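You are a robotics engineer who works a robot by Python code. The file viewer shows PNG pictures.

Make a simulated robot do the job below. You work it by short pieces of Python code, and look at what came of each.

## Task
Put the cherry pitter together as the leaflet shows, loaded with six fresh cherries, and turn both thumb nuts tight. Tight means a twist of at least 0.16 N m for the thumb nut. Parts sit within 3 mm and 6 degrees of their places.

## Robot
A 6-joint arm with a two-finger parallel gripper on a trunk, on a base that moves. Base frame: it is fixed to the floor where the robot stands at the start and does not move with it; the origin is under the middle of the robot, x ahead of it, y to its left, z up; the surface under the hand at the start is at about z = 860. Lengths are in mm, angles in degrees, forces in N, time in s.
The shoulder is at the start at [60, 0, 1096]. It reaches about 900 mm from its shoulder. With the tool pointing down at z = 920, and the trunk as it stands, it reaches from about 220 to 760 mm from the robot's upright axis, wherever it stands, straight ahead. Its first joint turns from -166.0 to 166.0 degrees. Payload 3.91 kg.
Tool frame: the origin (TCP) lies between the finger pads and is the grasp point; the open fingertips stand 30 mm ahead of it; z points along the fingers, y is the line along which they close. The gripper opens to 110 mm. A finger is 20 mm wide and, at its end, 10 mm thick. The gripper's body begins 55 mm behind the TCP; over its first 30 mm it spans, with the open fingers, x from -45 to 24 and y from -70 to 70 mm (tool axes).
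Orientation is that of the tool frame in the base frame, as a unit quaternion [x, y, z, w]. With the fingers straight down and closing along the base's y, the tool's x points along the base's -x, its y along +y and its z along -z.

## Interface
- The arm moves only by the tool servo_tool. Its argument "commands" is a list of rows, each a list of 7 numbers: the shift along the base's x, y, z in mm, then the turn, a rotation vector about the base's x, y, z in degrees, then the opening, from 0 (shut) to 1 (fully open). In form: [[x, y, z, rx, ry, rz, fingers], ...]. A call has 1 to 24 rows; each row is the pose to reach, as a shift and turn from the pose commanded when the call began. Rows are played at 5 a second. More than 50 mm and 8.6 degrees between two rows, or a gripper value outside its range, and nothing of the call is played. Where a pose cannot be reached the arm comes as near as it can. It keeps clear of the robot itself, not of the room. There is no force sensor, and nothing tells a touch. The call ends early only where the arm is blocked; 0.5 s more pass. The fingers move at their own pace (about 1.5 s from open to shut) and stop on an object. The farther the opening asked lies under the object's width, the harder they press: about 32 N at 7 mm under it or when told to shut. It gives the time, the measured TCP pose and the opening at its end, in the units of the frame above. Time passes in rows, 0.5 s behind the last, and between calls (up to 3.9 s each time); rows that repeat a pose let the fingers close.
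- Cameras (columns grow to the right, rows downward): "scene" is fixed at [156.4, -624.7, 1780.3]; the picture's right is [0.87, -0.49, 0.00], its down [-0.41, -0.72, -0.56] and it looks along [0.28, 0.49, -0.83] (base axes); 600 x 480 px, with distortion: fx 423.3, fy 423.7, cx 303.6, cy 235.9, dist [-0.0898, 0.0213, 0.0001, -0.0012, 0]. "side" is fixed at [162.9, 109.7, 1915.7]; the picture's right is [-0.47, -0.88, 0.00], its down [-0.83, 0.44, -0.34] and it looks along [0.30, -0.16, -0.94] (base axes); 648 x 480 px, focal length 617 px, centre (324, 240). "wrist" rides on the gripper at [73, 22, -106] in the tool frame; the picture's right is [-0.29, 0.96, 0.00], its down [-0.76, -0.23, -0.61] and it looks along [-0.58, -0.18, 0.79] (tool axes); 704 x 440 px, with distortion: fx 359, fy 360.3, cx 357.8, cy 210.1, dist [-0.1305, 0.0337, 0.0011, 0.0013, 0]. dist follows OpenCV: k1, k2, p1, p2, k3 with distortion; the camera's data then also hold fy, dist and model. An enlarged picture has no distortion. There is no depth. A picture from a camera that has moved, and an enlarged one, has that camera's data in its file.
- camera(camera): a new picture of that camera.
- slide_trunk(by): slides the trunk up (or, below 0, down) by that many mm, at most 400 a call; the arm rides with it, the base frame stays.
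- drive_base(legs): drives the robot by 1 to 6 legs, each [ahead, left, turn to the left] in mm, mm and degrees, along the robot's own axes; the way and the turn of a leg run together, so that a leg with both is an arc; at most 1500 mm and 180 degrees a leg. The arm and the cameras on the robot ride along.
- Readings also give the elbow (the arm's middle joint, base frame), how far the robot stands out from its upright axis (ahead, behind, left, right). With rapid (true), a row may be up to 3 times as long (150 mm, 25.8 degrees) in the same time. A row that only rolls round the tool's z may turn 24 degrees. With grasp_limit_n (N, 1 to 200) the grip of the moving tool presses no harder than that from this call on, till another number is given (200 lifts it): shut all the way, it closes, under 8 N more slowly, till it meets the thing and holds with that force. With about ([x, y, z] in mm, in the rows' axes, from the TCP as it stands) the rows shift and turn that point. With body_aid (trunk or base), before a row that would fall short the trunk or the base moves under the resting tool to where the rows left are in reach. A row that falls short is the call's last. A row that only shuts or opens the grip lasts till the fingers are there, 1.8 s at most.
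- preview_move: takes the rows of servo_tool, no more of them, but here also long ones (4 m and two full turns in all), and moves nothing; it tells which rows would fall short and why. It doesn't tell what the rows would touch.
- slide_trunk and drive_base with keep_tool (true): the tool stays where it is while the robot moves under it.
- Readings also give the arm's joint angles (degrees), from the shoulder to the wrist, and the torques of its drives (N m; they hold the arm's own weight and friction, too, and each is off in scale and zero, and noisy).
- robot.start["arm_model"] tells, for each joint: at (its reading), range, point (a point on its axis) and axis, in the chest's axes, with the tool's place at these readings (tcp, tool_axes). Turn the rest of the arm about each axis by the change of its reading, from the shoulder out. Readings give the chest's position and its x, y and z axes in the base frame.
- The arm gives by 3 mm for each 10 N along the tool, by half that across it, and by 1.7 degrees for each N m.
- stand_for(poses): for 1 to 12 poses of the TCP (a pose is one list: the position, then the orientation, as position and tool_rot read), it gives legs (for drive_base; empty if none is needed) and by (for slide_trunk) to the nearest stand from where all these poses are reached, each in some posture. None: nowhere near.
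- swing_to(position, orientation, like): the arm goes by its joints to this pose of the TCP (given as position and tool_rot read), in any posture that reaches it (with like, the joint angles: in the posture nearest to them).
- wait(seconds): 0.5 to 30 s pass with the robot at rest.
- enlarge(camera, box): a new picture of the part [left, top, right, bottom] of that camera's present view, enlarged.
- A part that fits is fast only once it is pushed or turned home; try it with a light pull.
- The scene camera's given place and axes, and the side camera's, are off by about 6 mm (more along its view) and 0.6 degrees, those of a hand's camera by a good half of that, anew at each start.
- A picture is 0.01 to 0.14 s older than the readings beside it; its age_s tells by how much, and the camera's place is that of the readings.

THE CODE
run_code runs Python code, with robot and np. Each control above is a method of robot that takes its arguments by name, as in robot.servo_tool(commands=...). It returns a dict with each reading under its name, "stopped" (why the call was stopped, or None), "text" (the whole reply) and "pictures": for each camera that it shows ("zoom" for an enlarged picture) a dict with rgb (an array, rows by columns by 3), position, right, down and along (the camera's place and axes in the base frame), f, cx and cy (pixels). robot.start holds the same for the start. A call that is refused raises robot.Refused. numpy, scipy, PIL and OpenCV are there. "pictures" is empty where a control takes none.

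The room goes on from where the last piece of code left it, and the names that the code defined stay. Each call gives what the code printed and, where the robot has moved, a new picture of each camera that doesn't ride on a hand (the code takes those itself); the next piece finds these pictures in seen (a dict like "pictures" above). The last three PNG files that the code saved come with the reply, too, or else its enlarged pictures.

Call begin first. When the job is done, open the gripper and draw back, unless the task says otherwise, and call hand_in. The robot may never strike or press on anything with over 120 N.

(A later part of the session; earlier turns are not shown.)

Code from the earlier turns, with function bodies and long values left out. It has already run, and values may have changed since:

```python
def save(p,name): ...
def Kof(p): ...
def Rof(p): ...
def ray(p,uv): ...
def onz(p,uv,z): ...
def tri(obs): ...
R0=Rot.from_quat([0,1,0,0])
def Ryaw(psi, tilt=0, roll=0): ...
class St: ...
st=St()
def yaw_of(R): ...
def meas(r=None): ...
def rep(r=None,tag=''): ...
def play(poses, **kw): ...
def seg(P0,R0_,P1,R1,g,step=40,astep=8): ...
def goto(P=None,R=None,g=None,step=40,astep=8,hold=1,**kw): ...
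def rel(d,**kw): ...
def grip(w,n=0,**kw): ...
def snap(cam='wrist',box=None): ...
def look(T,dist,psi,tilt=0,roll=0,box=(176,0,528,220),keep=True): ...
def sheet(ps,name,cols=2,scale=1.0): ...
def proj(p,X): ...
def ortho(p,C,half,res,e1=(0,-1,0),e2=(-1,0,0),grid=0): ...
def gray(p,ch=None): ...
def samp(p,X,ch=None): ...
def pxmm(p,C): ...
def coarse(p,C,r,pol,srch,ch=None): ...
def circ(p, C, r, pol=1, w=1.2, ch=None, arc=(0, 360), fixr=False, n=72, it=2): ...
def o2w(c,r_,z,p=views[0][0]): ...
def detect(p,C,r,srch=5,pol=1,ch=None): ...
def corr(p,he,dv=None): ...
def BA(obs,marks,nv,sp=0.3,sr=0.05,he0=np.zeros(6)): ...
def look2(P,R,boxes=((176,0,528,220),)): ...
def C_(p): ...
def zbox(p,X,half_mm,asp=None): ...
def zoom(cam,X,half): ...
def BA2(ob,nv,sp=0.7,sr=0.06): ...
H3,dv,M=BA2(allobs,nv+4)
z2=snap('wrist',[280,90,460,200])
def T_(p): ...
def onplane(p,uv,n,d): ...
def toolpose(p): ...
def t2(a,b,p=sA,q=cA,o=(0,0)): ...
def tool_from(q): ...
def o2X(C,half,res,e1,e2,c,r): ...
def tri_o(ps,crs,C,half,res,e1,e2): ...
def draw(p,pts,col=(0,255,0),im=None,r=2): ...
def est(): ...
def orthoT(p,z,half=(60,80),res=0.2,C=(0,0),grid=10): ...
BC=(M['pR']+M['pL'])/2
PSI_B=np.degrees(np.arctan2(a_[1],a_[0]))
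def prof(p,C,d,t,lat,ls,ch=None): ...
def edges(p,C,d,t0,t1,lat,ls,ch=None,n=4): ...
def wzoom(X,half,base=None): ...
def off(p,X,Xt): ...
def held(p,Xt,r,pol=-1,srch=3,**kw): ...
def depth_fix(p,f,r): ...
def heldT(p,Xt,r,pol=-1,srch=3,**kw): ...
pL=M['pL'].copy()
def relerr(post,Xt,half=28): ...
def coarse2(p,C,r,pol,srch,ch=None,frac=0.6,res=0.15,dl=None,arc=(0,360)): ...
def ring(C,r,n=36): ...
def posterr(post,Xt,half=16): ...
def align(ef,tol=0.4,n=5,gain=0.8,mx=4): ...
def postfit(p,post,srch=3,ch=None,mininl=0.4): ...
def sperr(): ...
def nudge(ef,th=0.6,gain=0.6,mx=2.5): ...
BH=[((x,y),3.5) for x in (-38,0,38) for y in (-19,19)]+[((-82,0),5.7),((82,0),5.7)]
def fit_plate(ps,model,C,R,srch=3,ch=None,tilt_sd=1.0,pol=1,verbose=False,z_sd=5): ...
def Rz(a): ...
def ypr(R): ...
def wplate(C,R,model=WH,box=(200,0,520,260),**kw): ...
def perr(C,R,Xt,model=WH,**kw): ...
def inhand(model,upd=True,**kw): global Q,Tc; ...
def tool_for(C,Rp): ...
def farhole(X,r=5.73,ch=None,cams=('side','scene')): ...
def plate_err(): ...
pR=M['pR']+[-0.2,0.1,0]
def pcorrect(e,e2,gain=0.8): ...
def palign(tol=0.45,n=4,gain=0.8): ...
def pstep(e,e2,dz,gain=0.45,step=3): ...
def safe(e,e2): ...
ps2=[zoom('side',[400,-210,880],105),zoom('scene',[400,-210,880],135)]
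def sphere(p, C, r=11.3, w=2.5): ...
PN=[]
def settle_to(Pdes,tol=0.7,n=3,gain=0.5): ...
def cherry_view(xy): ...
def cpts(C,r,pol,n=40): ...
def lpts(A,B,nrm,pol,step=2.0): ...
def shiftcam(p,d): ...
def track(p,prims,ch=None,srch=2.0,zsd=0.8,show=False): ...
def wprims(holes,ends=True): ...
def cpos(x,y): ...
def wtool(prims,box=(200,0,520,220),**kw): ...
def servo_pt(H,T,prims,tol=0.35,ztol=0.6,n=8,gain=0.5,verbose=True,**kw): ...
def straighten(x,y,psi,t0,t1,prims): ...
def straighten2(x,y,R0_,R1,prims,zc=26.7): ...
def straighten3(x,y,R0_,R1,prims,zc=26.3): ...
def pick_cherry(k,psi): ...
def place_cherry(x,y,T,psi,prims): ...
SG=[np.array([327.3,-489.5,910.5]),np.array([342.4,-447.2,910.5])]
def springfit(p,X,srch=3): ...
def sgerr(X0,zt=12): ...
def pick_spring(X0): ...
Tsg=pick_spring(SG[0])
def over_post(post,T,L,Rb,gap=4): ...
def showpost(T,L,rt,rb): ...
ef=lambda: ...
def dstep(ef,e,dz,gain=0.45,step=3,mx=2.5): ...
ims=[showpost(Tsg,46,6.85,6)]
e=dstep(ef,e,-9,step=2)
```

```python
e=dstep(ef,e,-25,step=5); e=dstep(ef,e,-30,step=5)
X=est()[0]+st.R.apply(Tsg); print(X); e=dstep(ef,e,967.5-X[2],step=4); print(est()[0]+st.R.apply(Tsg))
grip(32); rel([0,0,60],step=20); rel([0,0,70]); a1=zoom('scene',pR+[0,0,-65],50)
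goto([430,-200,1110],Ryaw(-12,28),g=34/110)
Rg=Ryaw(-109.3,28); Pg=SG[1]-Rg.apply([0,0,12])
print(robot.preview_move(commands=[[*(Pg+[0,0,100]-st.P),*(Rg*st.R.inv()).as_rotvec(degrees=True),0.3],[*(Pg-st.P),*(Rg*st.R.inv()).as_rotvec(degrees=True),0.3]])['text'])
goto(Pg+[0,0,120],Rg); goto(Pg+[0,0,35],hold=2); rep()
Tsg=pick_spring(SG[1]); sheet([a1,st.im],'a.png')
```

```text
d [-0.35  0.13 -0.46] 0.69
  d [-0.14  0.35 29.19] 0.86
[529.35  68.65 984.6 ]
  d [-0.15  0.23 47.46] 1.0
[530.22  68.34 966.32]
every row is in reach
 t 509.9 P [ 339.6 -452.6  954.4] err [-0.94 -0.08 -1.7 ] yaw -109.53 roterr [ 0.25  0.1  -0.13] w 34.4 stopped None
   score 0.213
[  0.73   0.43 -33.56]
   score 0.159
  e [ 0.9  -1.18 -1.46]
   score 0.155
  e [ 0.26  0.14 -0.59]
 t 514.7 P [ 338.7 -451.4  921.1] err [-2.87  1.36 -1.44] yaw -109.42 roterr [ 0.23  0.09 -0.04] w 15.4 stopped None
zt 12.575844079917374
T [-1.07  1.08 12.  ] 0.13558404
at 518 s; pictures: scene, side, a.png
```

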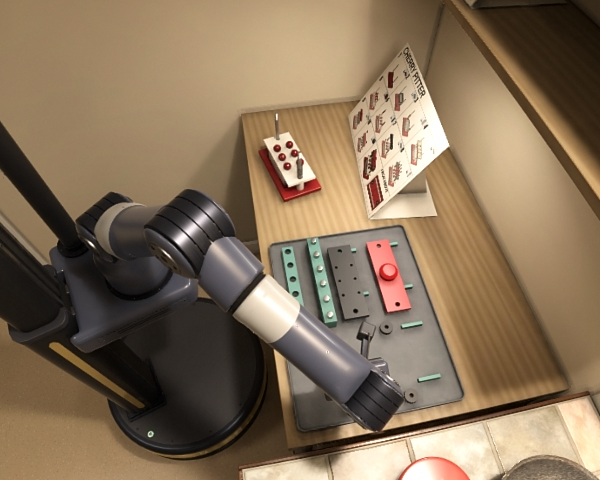

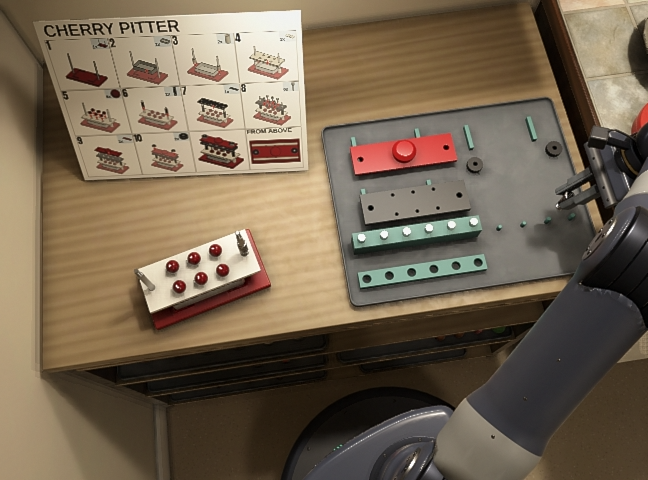

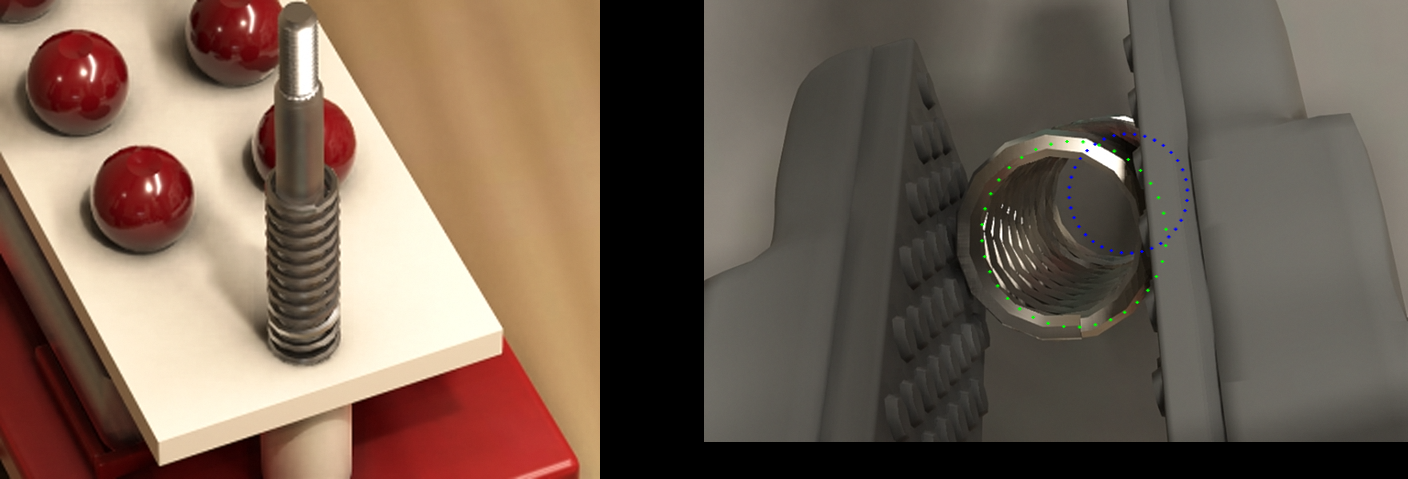

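```python
Tsg[1]=0.2
over_post(pL,Tsg,47.3,Ryaw(PSI_B-180,28))
ef=lambda: posterr(pL,Tsg)
print(ef(),st.f); print(pL-est()[0]-st.R.apply(Tsg)); sheet([showpost(Tsg,46,6.85,6),zoom('scene',pL+[0,0,15],40)],'a.png')
```

```text
t 527.0 P [ 545.6  226.3 1077.2] err [ 0.09 -0.33 -0.51] yaw -95.91 roterr [ 0.28  0.18 -0.09] w 15.4 stopped None
None {'C': array([ 545.75,  231.63, 1014.31]), 'r': 3.0, 'inl': 0.1527777777777778, 'med': 0.09704516817916686, 'score': 0.1527777777777778}
[  0.15  -0.1  -51.67]
at 527 s; pictures: scene, side, a.png
```

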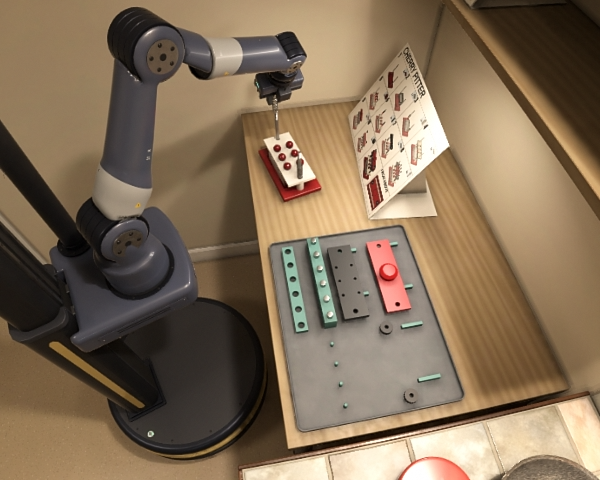

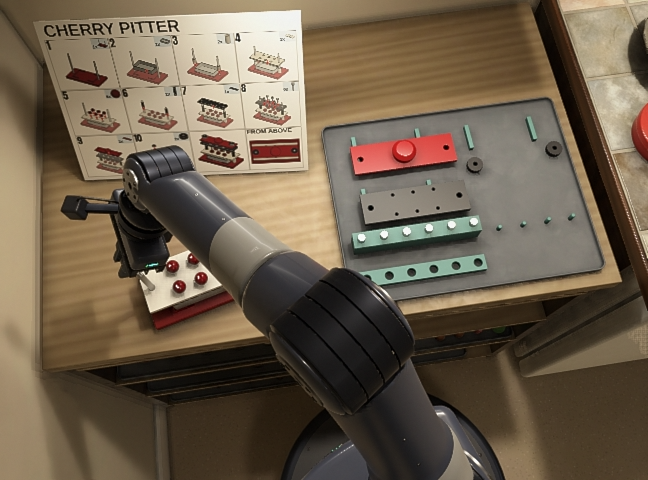

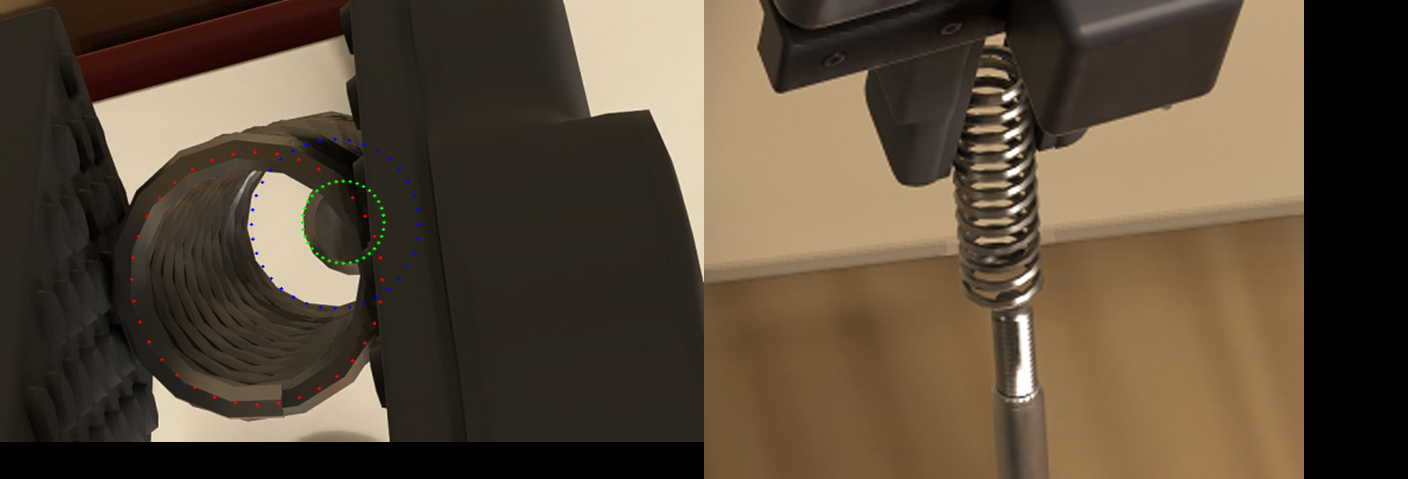

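```python
P,R=tool_from(st.wz); e=onz(st.wz,(357,220),pL[2]-1)-(P+R.apply(Tsg)); print(e)
e=dstep(ef,e,-1,0.7); ims=[showpost(Tsg,46,6.85,6)]
e=dstep(ef,e,-8); ims.append(showpost(Tsg,46,6.85,6))
e=dstep(ef,e,-7); ims.append(showpost(Tsg,46,6.85,6))
sheet(ims+[zoom('scene',pL+[0,0,0],40)],'a.png')
```

```text
[  0.93  -0.49 -52.57]
  d None 0.32
  d [  0.52  -0.41 -42.26] 0.4
  d [ -0.04  -0.19 -36.18] 0.49
at 529 s; pictures: scene, side, a.png
```

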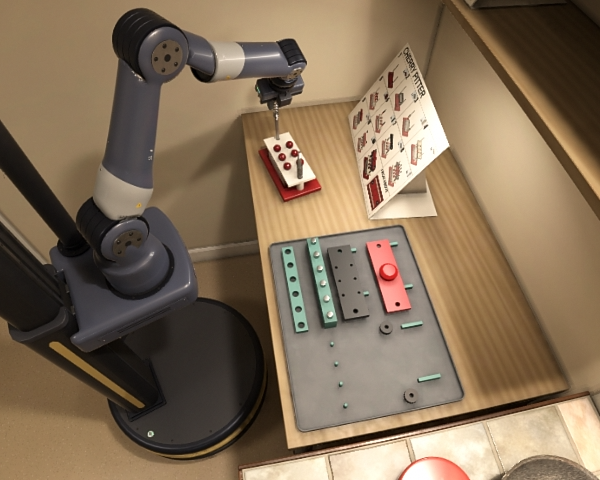

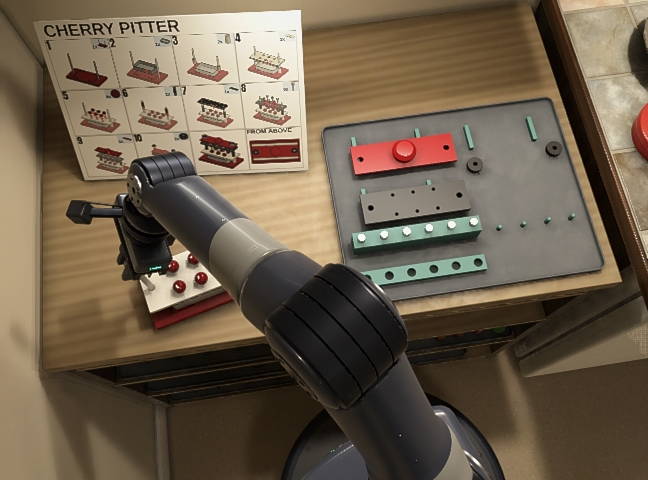

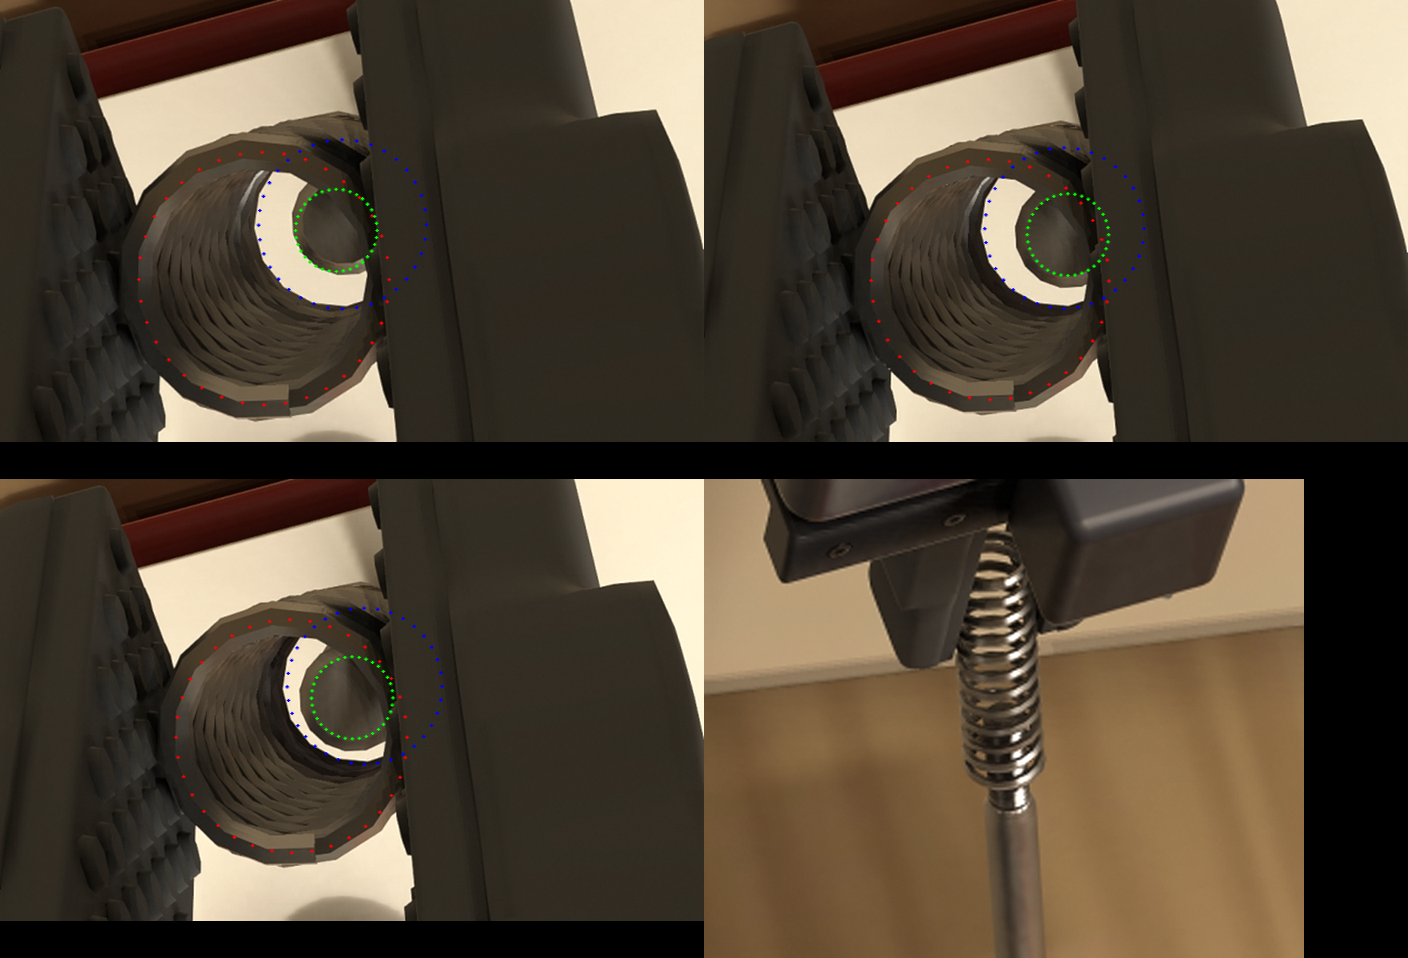

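```python
e=dstep(ef,e,-11,step=2); a1=showpost(Tsg,46,6.85,6)
e=dstep(ef,e,-25,step=5); a2=showpost(Tsg,46,6.85,6)
P,R=tool_from(st.wz); C,s=springfit(st.wz,P+R.apply(Tsg),1.5); print(R.inv().apply(C-P),s)
e=dstep(ef,e,-30,step=5)
X=est()[0]+st.R.apply(Tsg); print(X); e=dstep(ef,e,967.8-X[2],step=4); print(est()[0]+st.R.apply(Tsg))
grip(32); rel([0,0,60],step=20); rel([0,0,70])
goto([430,-200,1110],Ryaw(-20,0),g=80/110); goto([330,-330,1110],Ryaw(20,0))
ps=[zoom('side',BC+[0,0,950],100),zoom('scene',BC+[0,0,950],100)]
sheet([a1,a2]+ps,'a.png')
```

```text
d [  0.    -0.28 -24.97] 0.47
  d [-0.69 -0.42  0.41] 0.64
[-2.26 -0.47 11.37] 0.10533709
  d [ 0.31 -0.19 30.54] 0.58
[545.68 231.27 983.89]
  d [-0.46 -0.1  47.2 ] 0.51
[546.6  231.17 968.16]
at 544 s; pictures: scene, side, a.png
```

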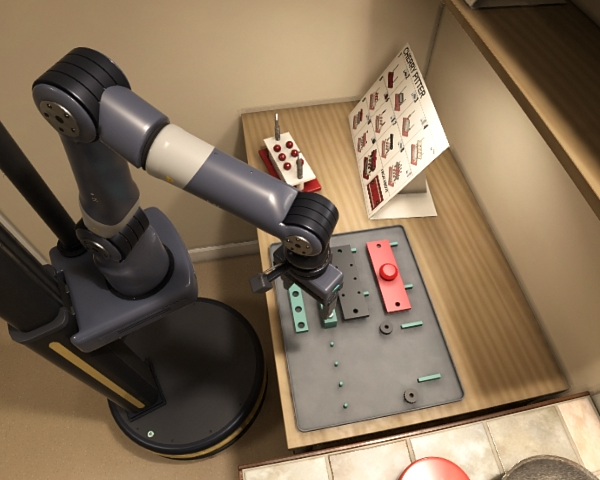

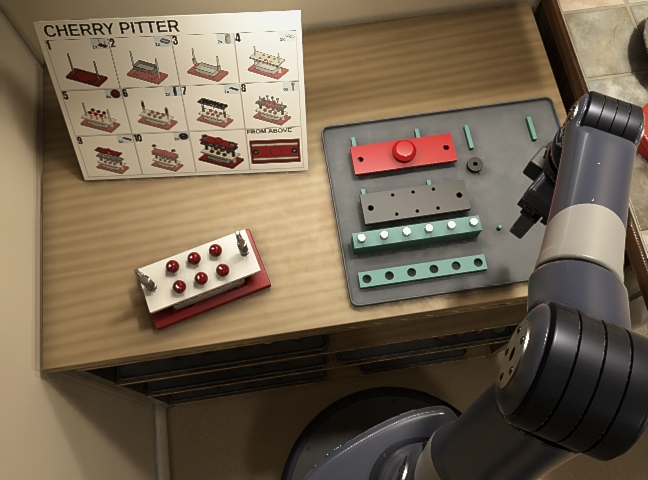

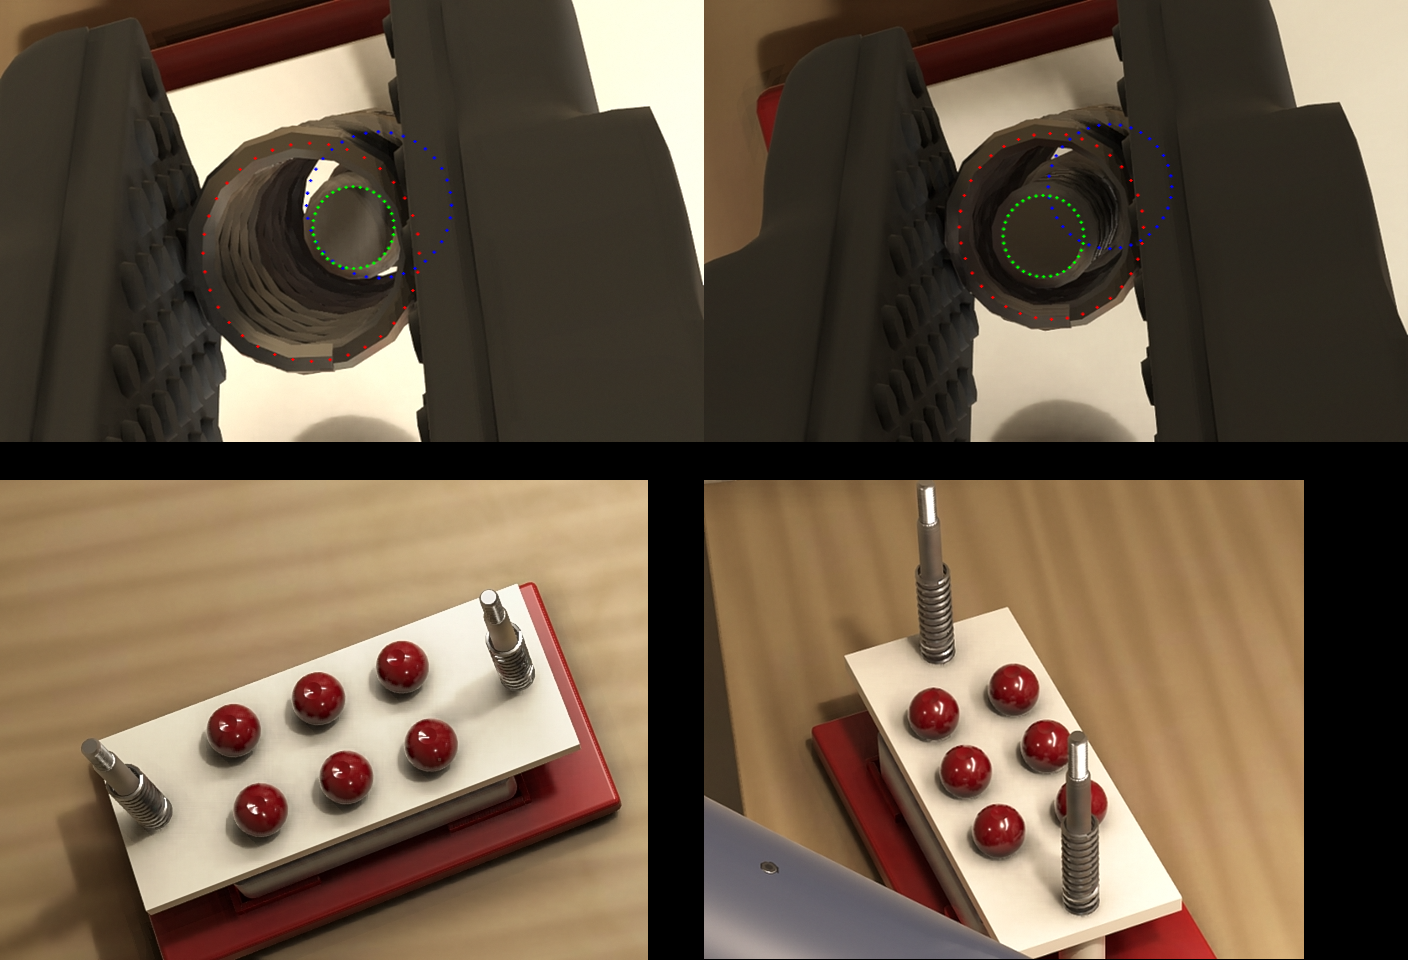

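```python
KC=np.mean([M['b%d'%k] for k in range(1,7)],0); vk=(M['b3']+M['b6']-M['b1']-M['b4']); vk[2]=0; vk/=np.linalg.norm(vk); uk=np.array([vk[1],-vk[0],0]); PSI_K=np.degrees(np.arctan2(vk[1],vk[0]))-180; print(KC,PSI_K)
goto(KC+28*vk+[0,0,150],Ryaw(-45),g=74/110); goto(KC+28*vk+[0,0,100],PSI_K,hold=2)
C1,R1,P,Rt=wplate(KC,Rz(PSI_K),BH,box=(170,0,550,240),verbose=True); print(C1,ypr(R1),Rt.inv().apply(C1-P))
wz=st.wz
for s in (-1,1): print(s,'wid',edges(wz,C1,s*uk,24,36,vk,range(20,60,2)))
print('len',edges(wz,C1,vk,90,102,uk,range(-20,20,2)))
p1,p2=ps2
print('rack corner',tri([(p1,(573,157)),(p2,(1016-648,402))]),tri([(p1,(561,99)),(p2,(1064-648,393))]))
for k,(a,b) in enumerate([((88,188),(967,54)),((179,176),(980,111)),((269,162),(994,171)),((360,150),(1008,233)),((450,137),(1023,298)),((540,124),(1039,366))]):
    X,_=tri([(p1,a),(p2,(b[0]-648,b[1]))]); fs=[circ(p,X,6.3,-1,w=1) for p in (p1,p2)]; X,res=tri([(p,proj(p,f['C'])) for p,f in zip((p1,p2),fs)]); PN.append(X); print(X,res,[round(f['r'],2) for f in fs],(X-KC)@uk,(X-KC)@vk)
sheet([wz,ortho(wz,C1+30*vk,(90,70),0.3,-vk,-uk,grid=10)],'a.png')
```

```text
[ 483.68 -248.44  887.4 ] -109.21169357180273
   holes [(-38, -19), (-38, 19), (0, -19), (0, 19), (38, -19), (38, 19), (82, 0)] rms 0.028358875500153466 dr [ 0.06  0.05  0.01  0.02 -0.01 -0.   -0.06]
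[ 483.6  -247.17  887.35] [-109.29   -0.02   -0.01] [-27.99   1.47  99.38]
-1 wid [(28.92, -36), (35.0, 16)]
1 wid [(28.28, 6), (28.84, -41), (29.32, 14)]
len [(92.4, -187)]
rack corner (array([ 377.58, -319.68,  899.26]), [0.07, 0.07]) (array([ 401.89, -328.72,  902.17]), [0.46, 0.46])
[ 461.95 -123.08  910.84] [0.03, 0.03] [np.float64(6.27), np.float64(6.16)] -61.77616385600079 111.23060800213369
[ 448.65 -160.87  910.78] [0.03, 0.03] [np.float64(6.28), np.float64(6.18)] -61.89513106946138 71.16656110631635
[ 435.36 -198.64  910.85] [0.02, 0.02] [np.float64(6.29), np.float64(6.2)] -62.01946554928959 31.129493781543907
[ 422.07 -236.39  910.82] [0.02, 0.02] [np.float64(6.3), np.float64(6.23)] -62.15524596211621 -8.891433811791494
[ 408.72 -274.18  910.82] [0.05, 0.05] [np.float64(6.33), np.float64(6.26)] -62.31941439000715 -48.971769242748266
[ 395.41 -311.95  910.87] [0.07, 0.07] [np.float64(6.34), np.float64(6.26)] -62.460777154756514 -89.02139084534546
at 549 s; pictures: scene, side, a.png
```

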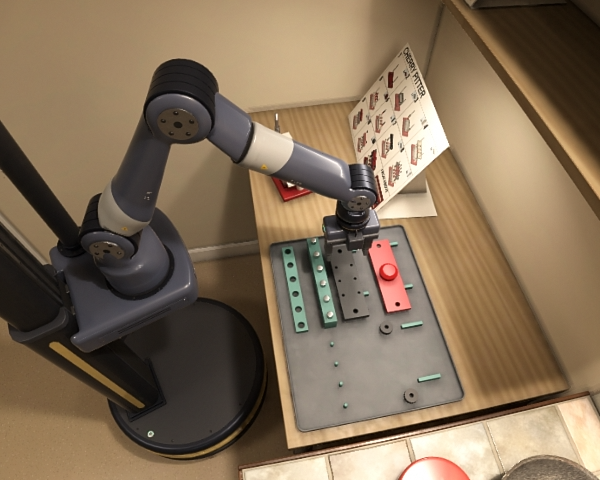

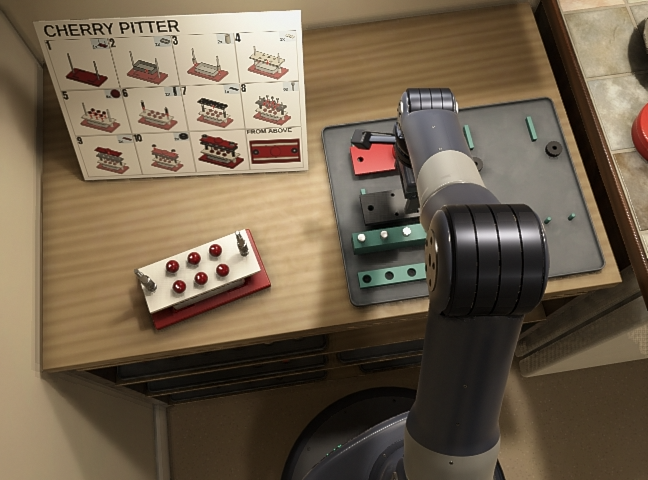

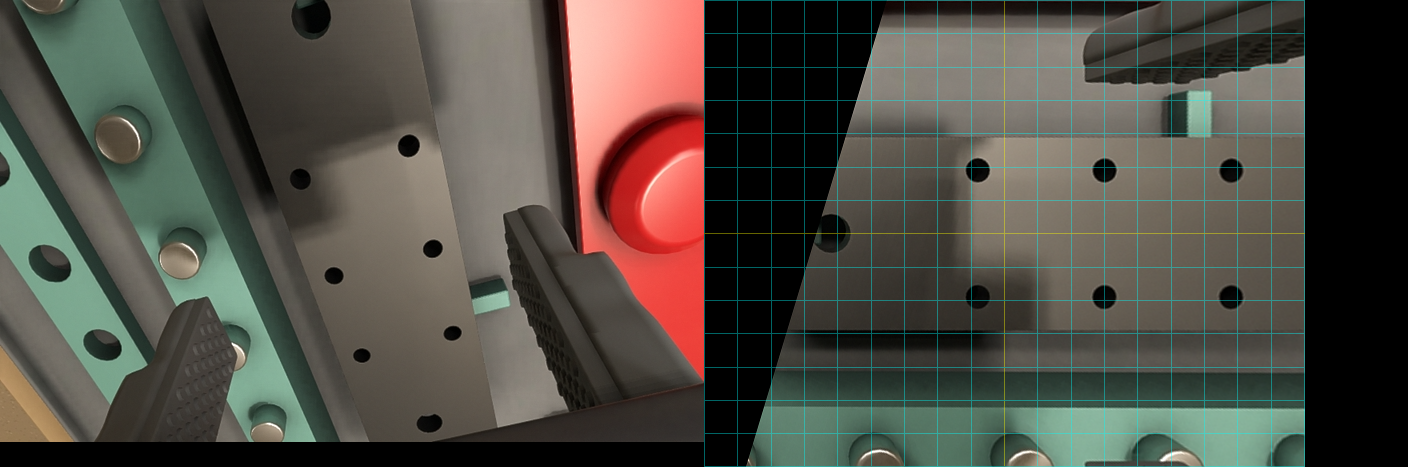

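```python
for uv in [(565,252),(525,252),(480,137),(592,330)]: print(onplane(T_(z2),uv,[1,0,0],10))
kb=(220,0,500,200)
ef=lambda: perr(KC,Rz(PSI_K),[-28,0,22],BH,box=kb)
grip(64); e=perr(KC,Rz(PSI_K),[-28,0,22],BH,box=(170,0,550,240)); rel([0.8*e[0],0.8*e[1],e[2]+35],step=15,hold=2)
e=align(ef,0.6,4,gain=0.5); rel([0,0,e[2]+14],step=7,hold=2)
e=align(ef,0.7,3,gain=0.5); rel([0.4*e[0],0.4*e[1],e[2]],step=4,hold=2); print(ef())
a1=snap()
grip(0,grasp_limit_n=32); st.last=robot.wait(seconds=0.5); rep()
Tc=np.array([-28,0,22.]); Q=R0.inv()
inhand(BH,box=kb,verbose=True)
rel([0,0,5],step=2.5); inhand(BH,box=kb,verbose=True)
rel([0,0,55],step=12); inhand(BH,box=kb,verbose=True); rep()
sheet([a1,st.wz],'a.png')
```

```text
[10.   24.61 -1.19]
[10.   21.23  0.61]
[10.   19.69 26.65]
[ 10.    24.84 -14.47]
  e [ -0.62  -0.73 -34.43]
  e [ -0.27  -0.89 -34.66]
  e [ -0.49   0.01 -34.03]
  e [ -0.25  -0.83 -14.75]
  e [  0.37  -0.22 -14.27]
[-0.59  0.65 -0.01]
 t 557.4 P [ 492.7 -222.4  910.6] err [-1.    0.81 -0.34] yaw -109.12 roterr [0.09 0.07 0.09] w 57.6 stopped None
   holes [(-38, -19), (-38, 19), (-82, 0)] rms 0.0017614212376879442 dr [0.06 0.07 0.08]
  inhand [-27.8   -0.13  22.48] [-0.23  0.07  0.07]
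   holes [(-38, -19), (-38, 19), (-82, 0)] rms 0.0002551025202841005 dr [0.07 0.08 0.1 ]
  inhand [-27.82  -0.14  22.51] [-0.24  0.06  0.06]
   holes [(-38, -19), (-38, 19), (-82, 0)] rms 0.009097480725776213 dr [0.06 0.07 0.17]
  inhand [-27.81  -0.15  22.24] [-0.27 -0.31 -0.03]
 t 559.6 P [ 492.3 -223.   969.7] err [-1.4   0.21 -1.24] yaw -109.12 roterr [0.09 0.07 0.09] w 57.6 stopped None
at 560 s; pictures: scene, side, a.png
```

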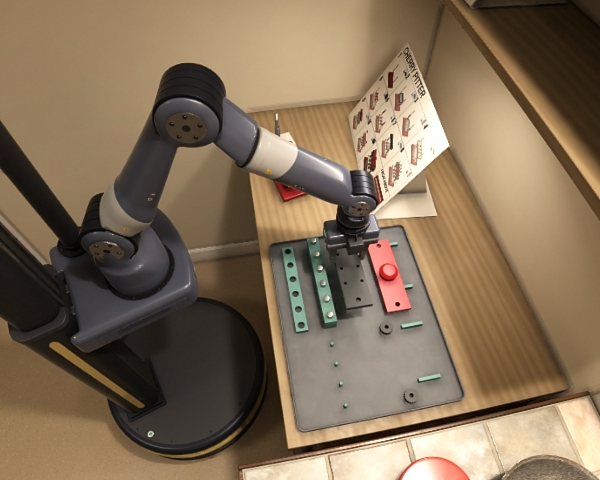

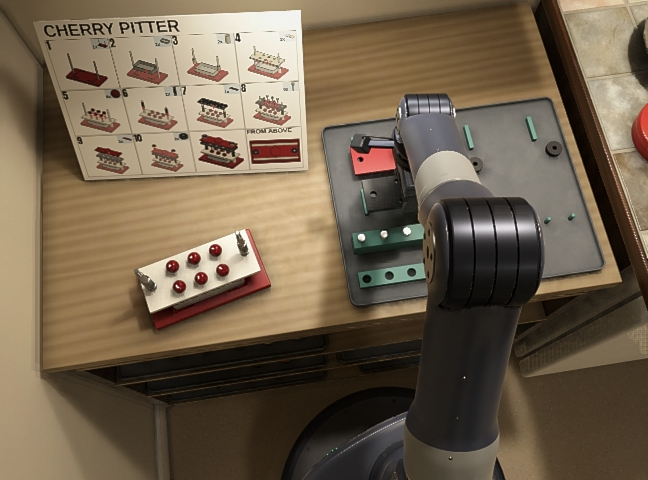

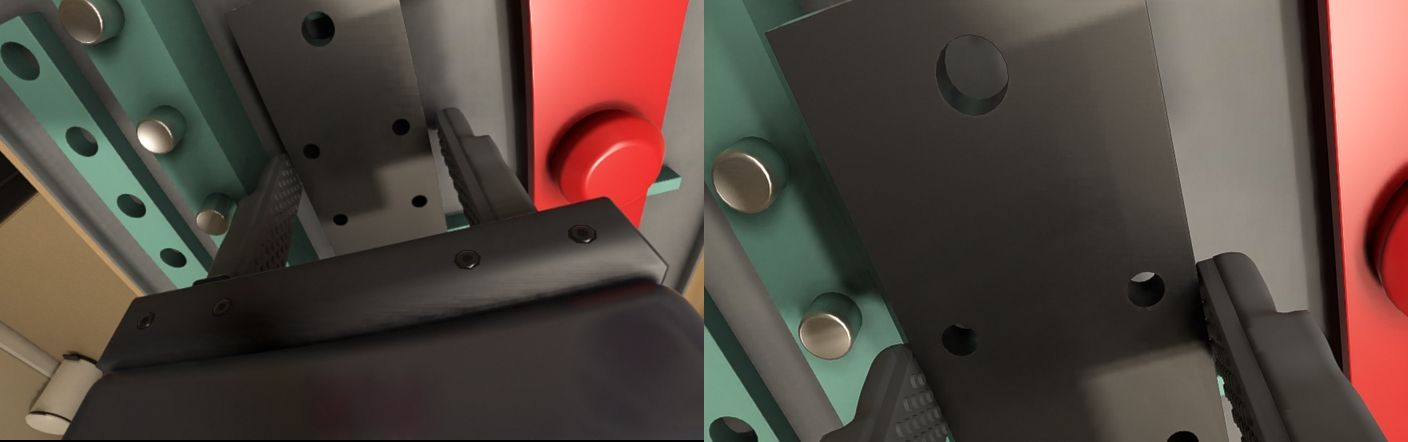

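```python
Tc=np.array([-27.82,-0.14,22.5]); Q=R0.inv()*Rz(-0.24)
inhand(BH,upd=False,verbose=True)
rel([0,0,130],step=25)
Pt,Rt=tool_for(BC+[0,0,1032],Rz(PSI_B-180))
goto(Pt+[0,0,45],Rt,step=25); goto(Pt,step=10,hold=2); rep()
Th=Tc+Q.apply([-82,0,0])
ef=lambda: posterr(pL,Th)
inhand(BH,upd=False,verbose=True)
e,e2=plate_err(); print(st.f)
sheet([showpost(Th,12,5.7,5.7),zoom('scene',pR+[0,0,10],40),zoom('side',pR+[0,0,10],40)],'a.png')
```

```text
holes [(-38, -19), (-38, 19), (0, -19), (0, 19), (-82, 0)] rms 0.07209156517036815 dr [0.04 0.05 0.02 0.04 0.17]
  inhand [-27.73  -0.16  22.36] [-0.31 -0.01 -0.05]
 t 567.3 P [ 541.   178.6 1054.6] err [0.19 1.25 0.1 ] yaw -95.43 roterr [-0.15  0.17  0.04] w 57.6 stopped None
   holes [(-38, -19), (-38, 19), (0, -19), (0, 19)] rms 0.05584320222225688 dr [0.03 0.11 0.03 0.07]
  inhand [-27.86  -0.16  22.52] [-0.22 -0.01 -0.03]
  near [  0.7   -0.32 -17.04] far [ -0.06  -0.21 -17.84] pred far [  1.14  -1.01 -17.33]
{'C': array([ 545.77,  232.01, 1014.31]), 'r': 4.0, 'inl': 0.5277777777777778, 'med': 0.020880293790888294, 'score': 0.37777777777777777}
at 567 s; pictures: scene, side, a.png
```

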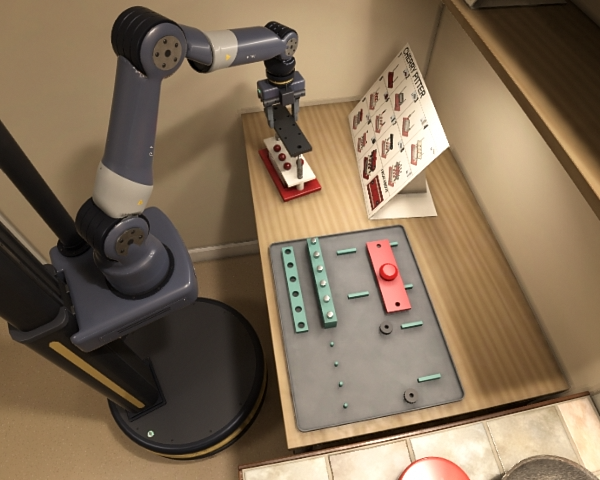

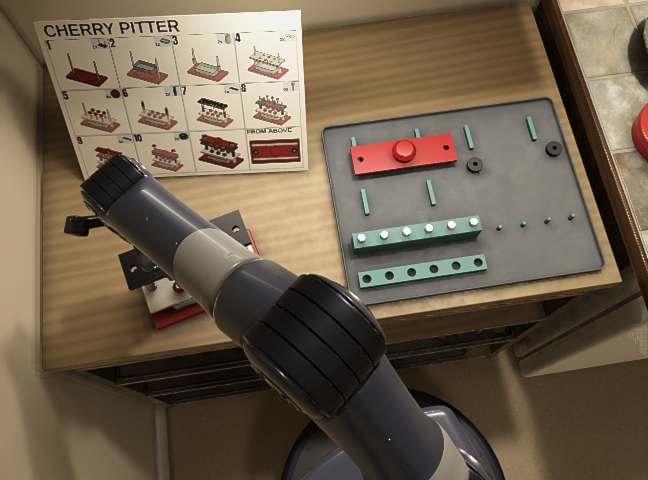

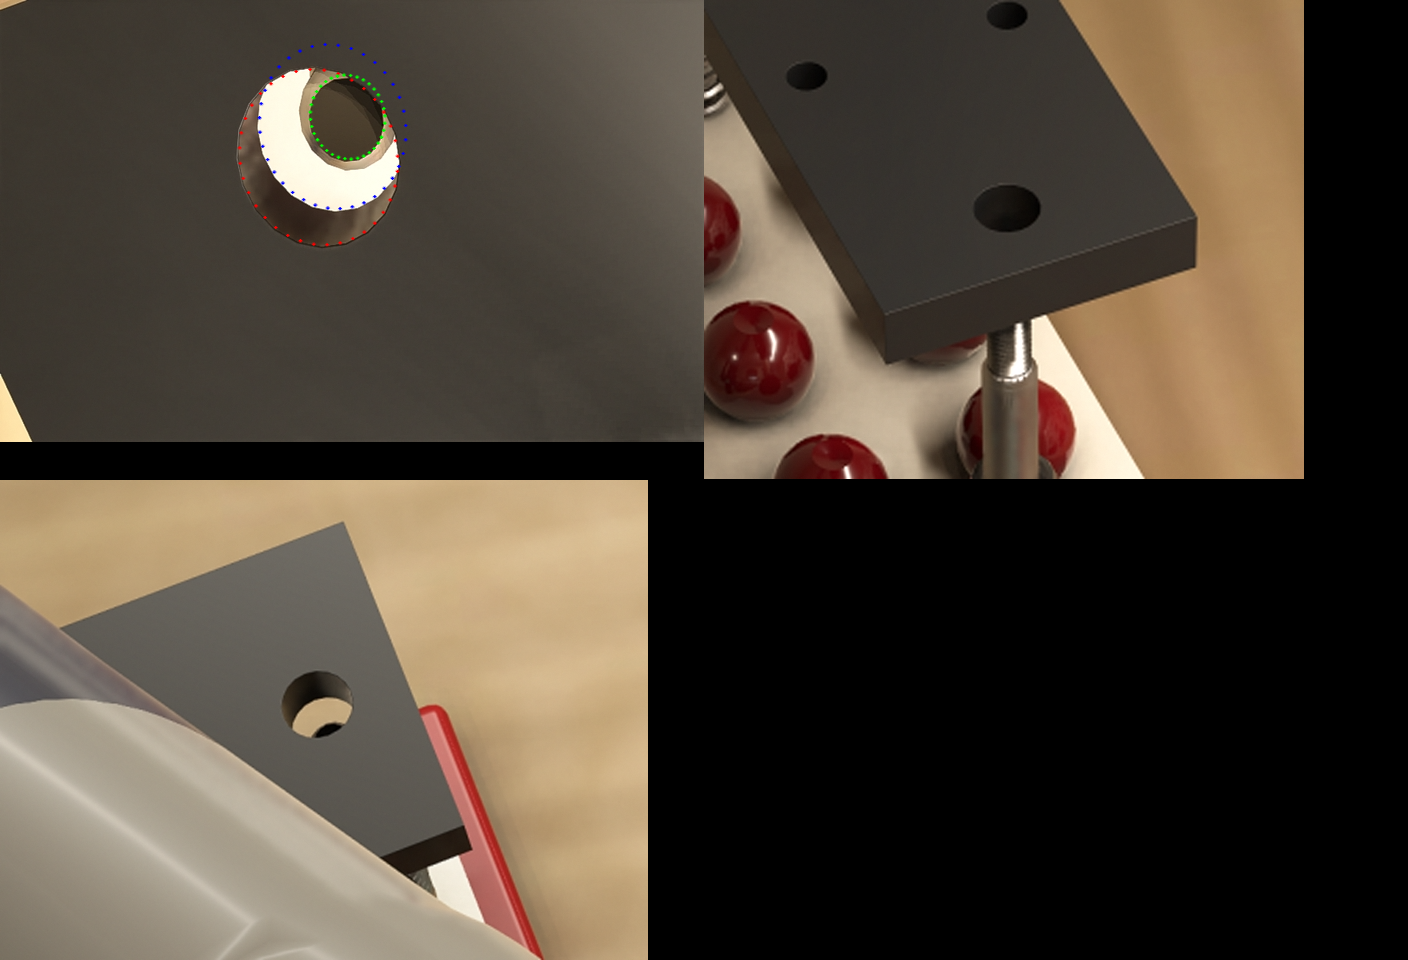

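```python
for dz,stp in ((-10,3),(-8,3),(-4,2),(-5,2),(-8,3)):
    e,e2=pstep(*safe(e,e2),dz,gain=0.35,step=stp); o=inhand(BH[:6],upd=False)
    if o is not None and (abs(o[0][2]-Tc[2])>1.0 or abs(ypr(R0*o[1])[1])>0.9): print('slip'); break
rep(); print(est()[0]+st.R.apply(Tc))
sheet([st.wz,zoom('scene',pR-[0,0,30],50)],'a.png')
```

```text
near [ 0.88 -0.85 -6.05] far [ 0.37 -0.51 -6.87] pred far [ 0.55 -0.74 -6.23]
  inhand [-27.87  -0.16  22.52] [-0.22 -0.05 -0.03]
  near [-0.68 -0.94  1.78] far [-1.11 -0.61  1.51] pred far [-0.89 -0.56  1.59]
  inhand [-27.85  -0.16  22.51] [-0.22 -0.02 -0.01]
  near [ 0.31 -1.14  5.43] far [-0.29 -0.91  4.86] pred far [0.08 0.67 4.86]
  inhand [-27.85  -0.15  22.51] [-0.21 -0.02 -0.  ]
  near [ 0.24  0.43 11.78] far None pred far [ 0.15  0.15 11.61]
  inhand [-27.86  -0.16  22.52] [-0.22 -0.02 -0.02]
  near [-0.42 -0.1  19.41] far None pred far [-0.6   0.35 18.79]
  inhand [-27.85  -0.16  22.5 ] [-0.21  0.01  0.  ]
 t 572.4 P [ 540.3  176.1 1018.8] err [-0.75 -0.43 -0.7 ] yaw -95.68 roterr [-0.07  0.25  0.09] w 57.6 stopped None
[537.93 148.96 995.71]
at 572 s; pictures: scene, side, a.png
```

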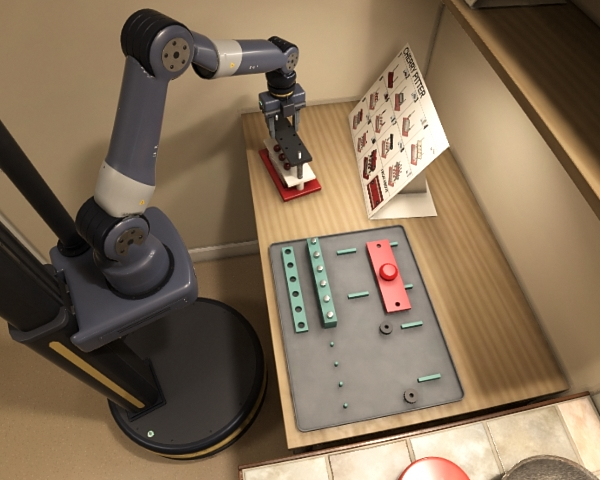

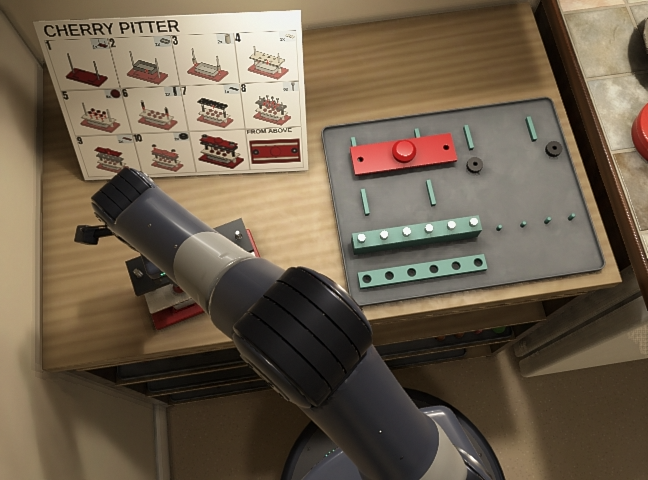

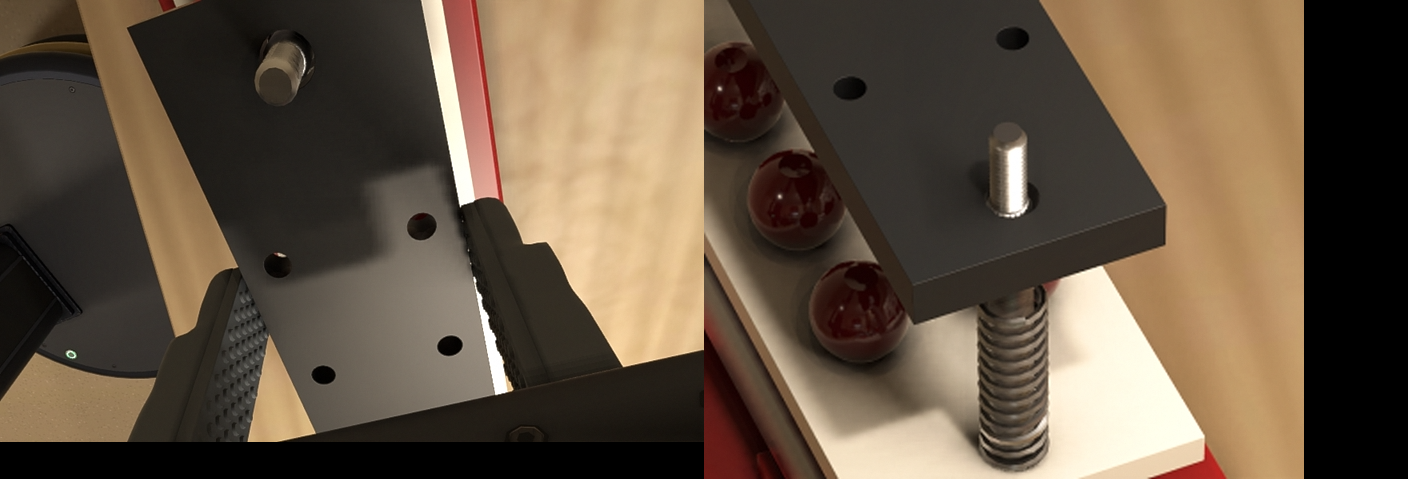

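```python
rel([-0.3,0,-10],step=3); X=est()[0]+st.R.apply(Tc); print(X)
rel([0,0,979-X[2]],step=2,hold=2); print(est()[0]+st.R.apply(Tc)); inhand(BH[:6],upd=False)
grip(72); rel([0,0,30],step=10); rel([0,0,70])
goto([430,-200,1100],Ryaw(-20,0),g=24/110); goto([330,-330,1100],Ryaw(20,0))
ps=[zoom('side',BC+[0,0,975],85),zoom('scene',BC+[0,0,965],80)]
KP,KR=fit_plate(ps,BH[:6],BC+[0,0,978.5],Rz(PSI_B),verbose=True); print(KP,ypr(KR))
sheet(ps,'a.png')
```

```text
[537.51 149.82 986.23]
[537.58 149.14 980.74]
  inhand [-28.01  -0.1   23.68] [-0.12  1.36 -0.  ]
   holes [(-38, -19), (-38, 19), (0, -19), (0, 19), (38, -19), (38, 19), (-38, -19), (-38, 19), (0, -19), (0, 19), (38, -19), (38, 19)] rms 0.2561348103344535 dr [-0.02  0.04 -0.07  0.1  -0.05  0.04  0.03  0.04  0.03  0.04  0.02  0.04]
[537.8  149.98 979.01] [84.32 -0.15  0.1 ]
at 582 s; pictures: scene, side, a.png
```

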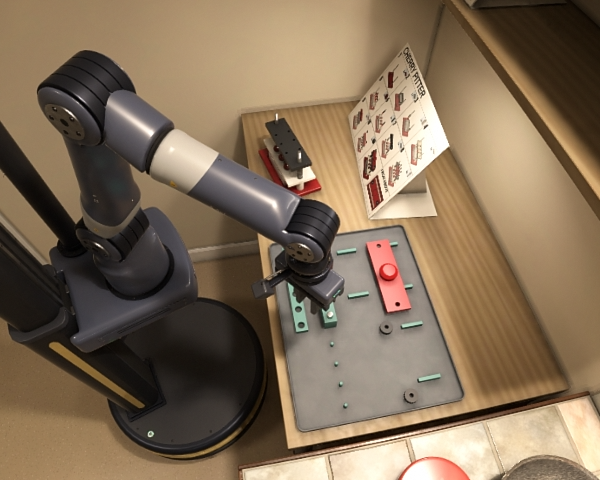

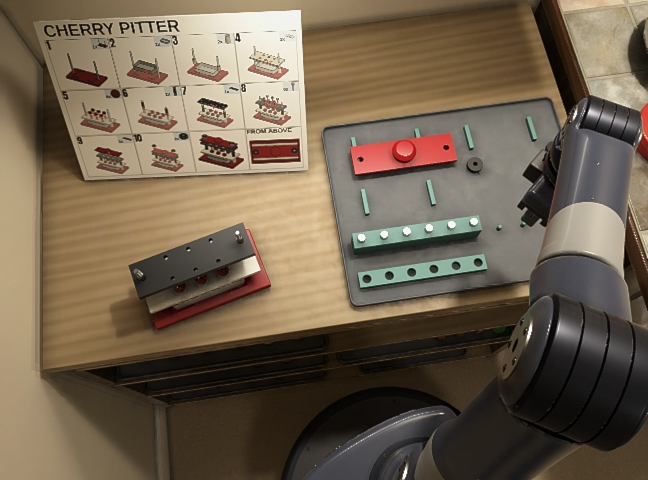

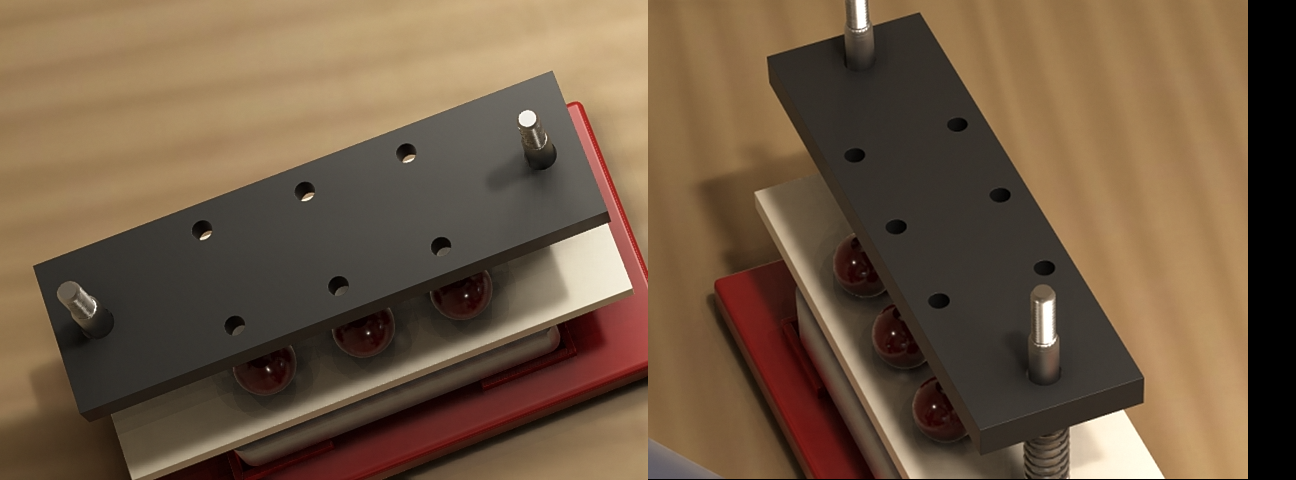

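```python
ZP=22.0
def headfit(p,X,srch=3):
    best=None
    for pol in (-1,1):
        for ch in (None,(1,-1,0)):
            pp=pol if ch is None else -1
            c,s=coarse2(p,X,6.3,pp,srch,None,frac=0.8) ; f=circ(p,c,6.3,pp,w=0.5,ch=ch)
            if f and 5.8<f['r']<6.7 and (best is None or f['inl']>best['inl']): best=f
    return best
X=PN[5]
goto(X+[0,0,110],-19.3,g=24/110); goto(X+[0,0,ZP+25],step=20,hold=2)
wz=wzoom(X,18); f=headfit(wz,X); print(f,off(wz,f['C'],[0,0,ZP]))
d=(X-wz['position'])*[1,1,0]; d/=np.linalg.norm(d); e1=np.array([-d[1],d[0],0])
im=ortho(wz,f['C']-6.5*d+[0,0,-5],(10,10),0.04,e1,(0,0,-1),grid=1)
sheet([draw(wz,ring(f['C'],f['r']),r=1),im,zoom('scene',X,35)],'a.png')
```

```text
Traceback (most recent call last):
  File "code77", line 8, in headfit
    c,s=coarse2(p,X,6.3,pp,srch,None,frac=0.8) ; f=circ(p,c,6.3,pp,w=0.5,ch=ch)
                                                   ~~~~^^^^^^^^^^^^^^^^^^^^^^^^
  File "code9", line 25, in circ
    I=samp(p,C+d[:,None]*(r+t)[None,:,None],ch)
  File "code9", line 9, in samp
    uv=proj(p,X); g=gray(p,ch)
                    ~~~~^^^^^^
  File "code9", line 3, in gray
    key='g%s'%ch
        ~~~~~^~~
TypeError: not all arguments converted during string formatting
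at 585 s; pictures: scene, side, 1102_zoom.png
```

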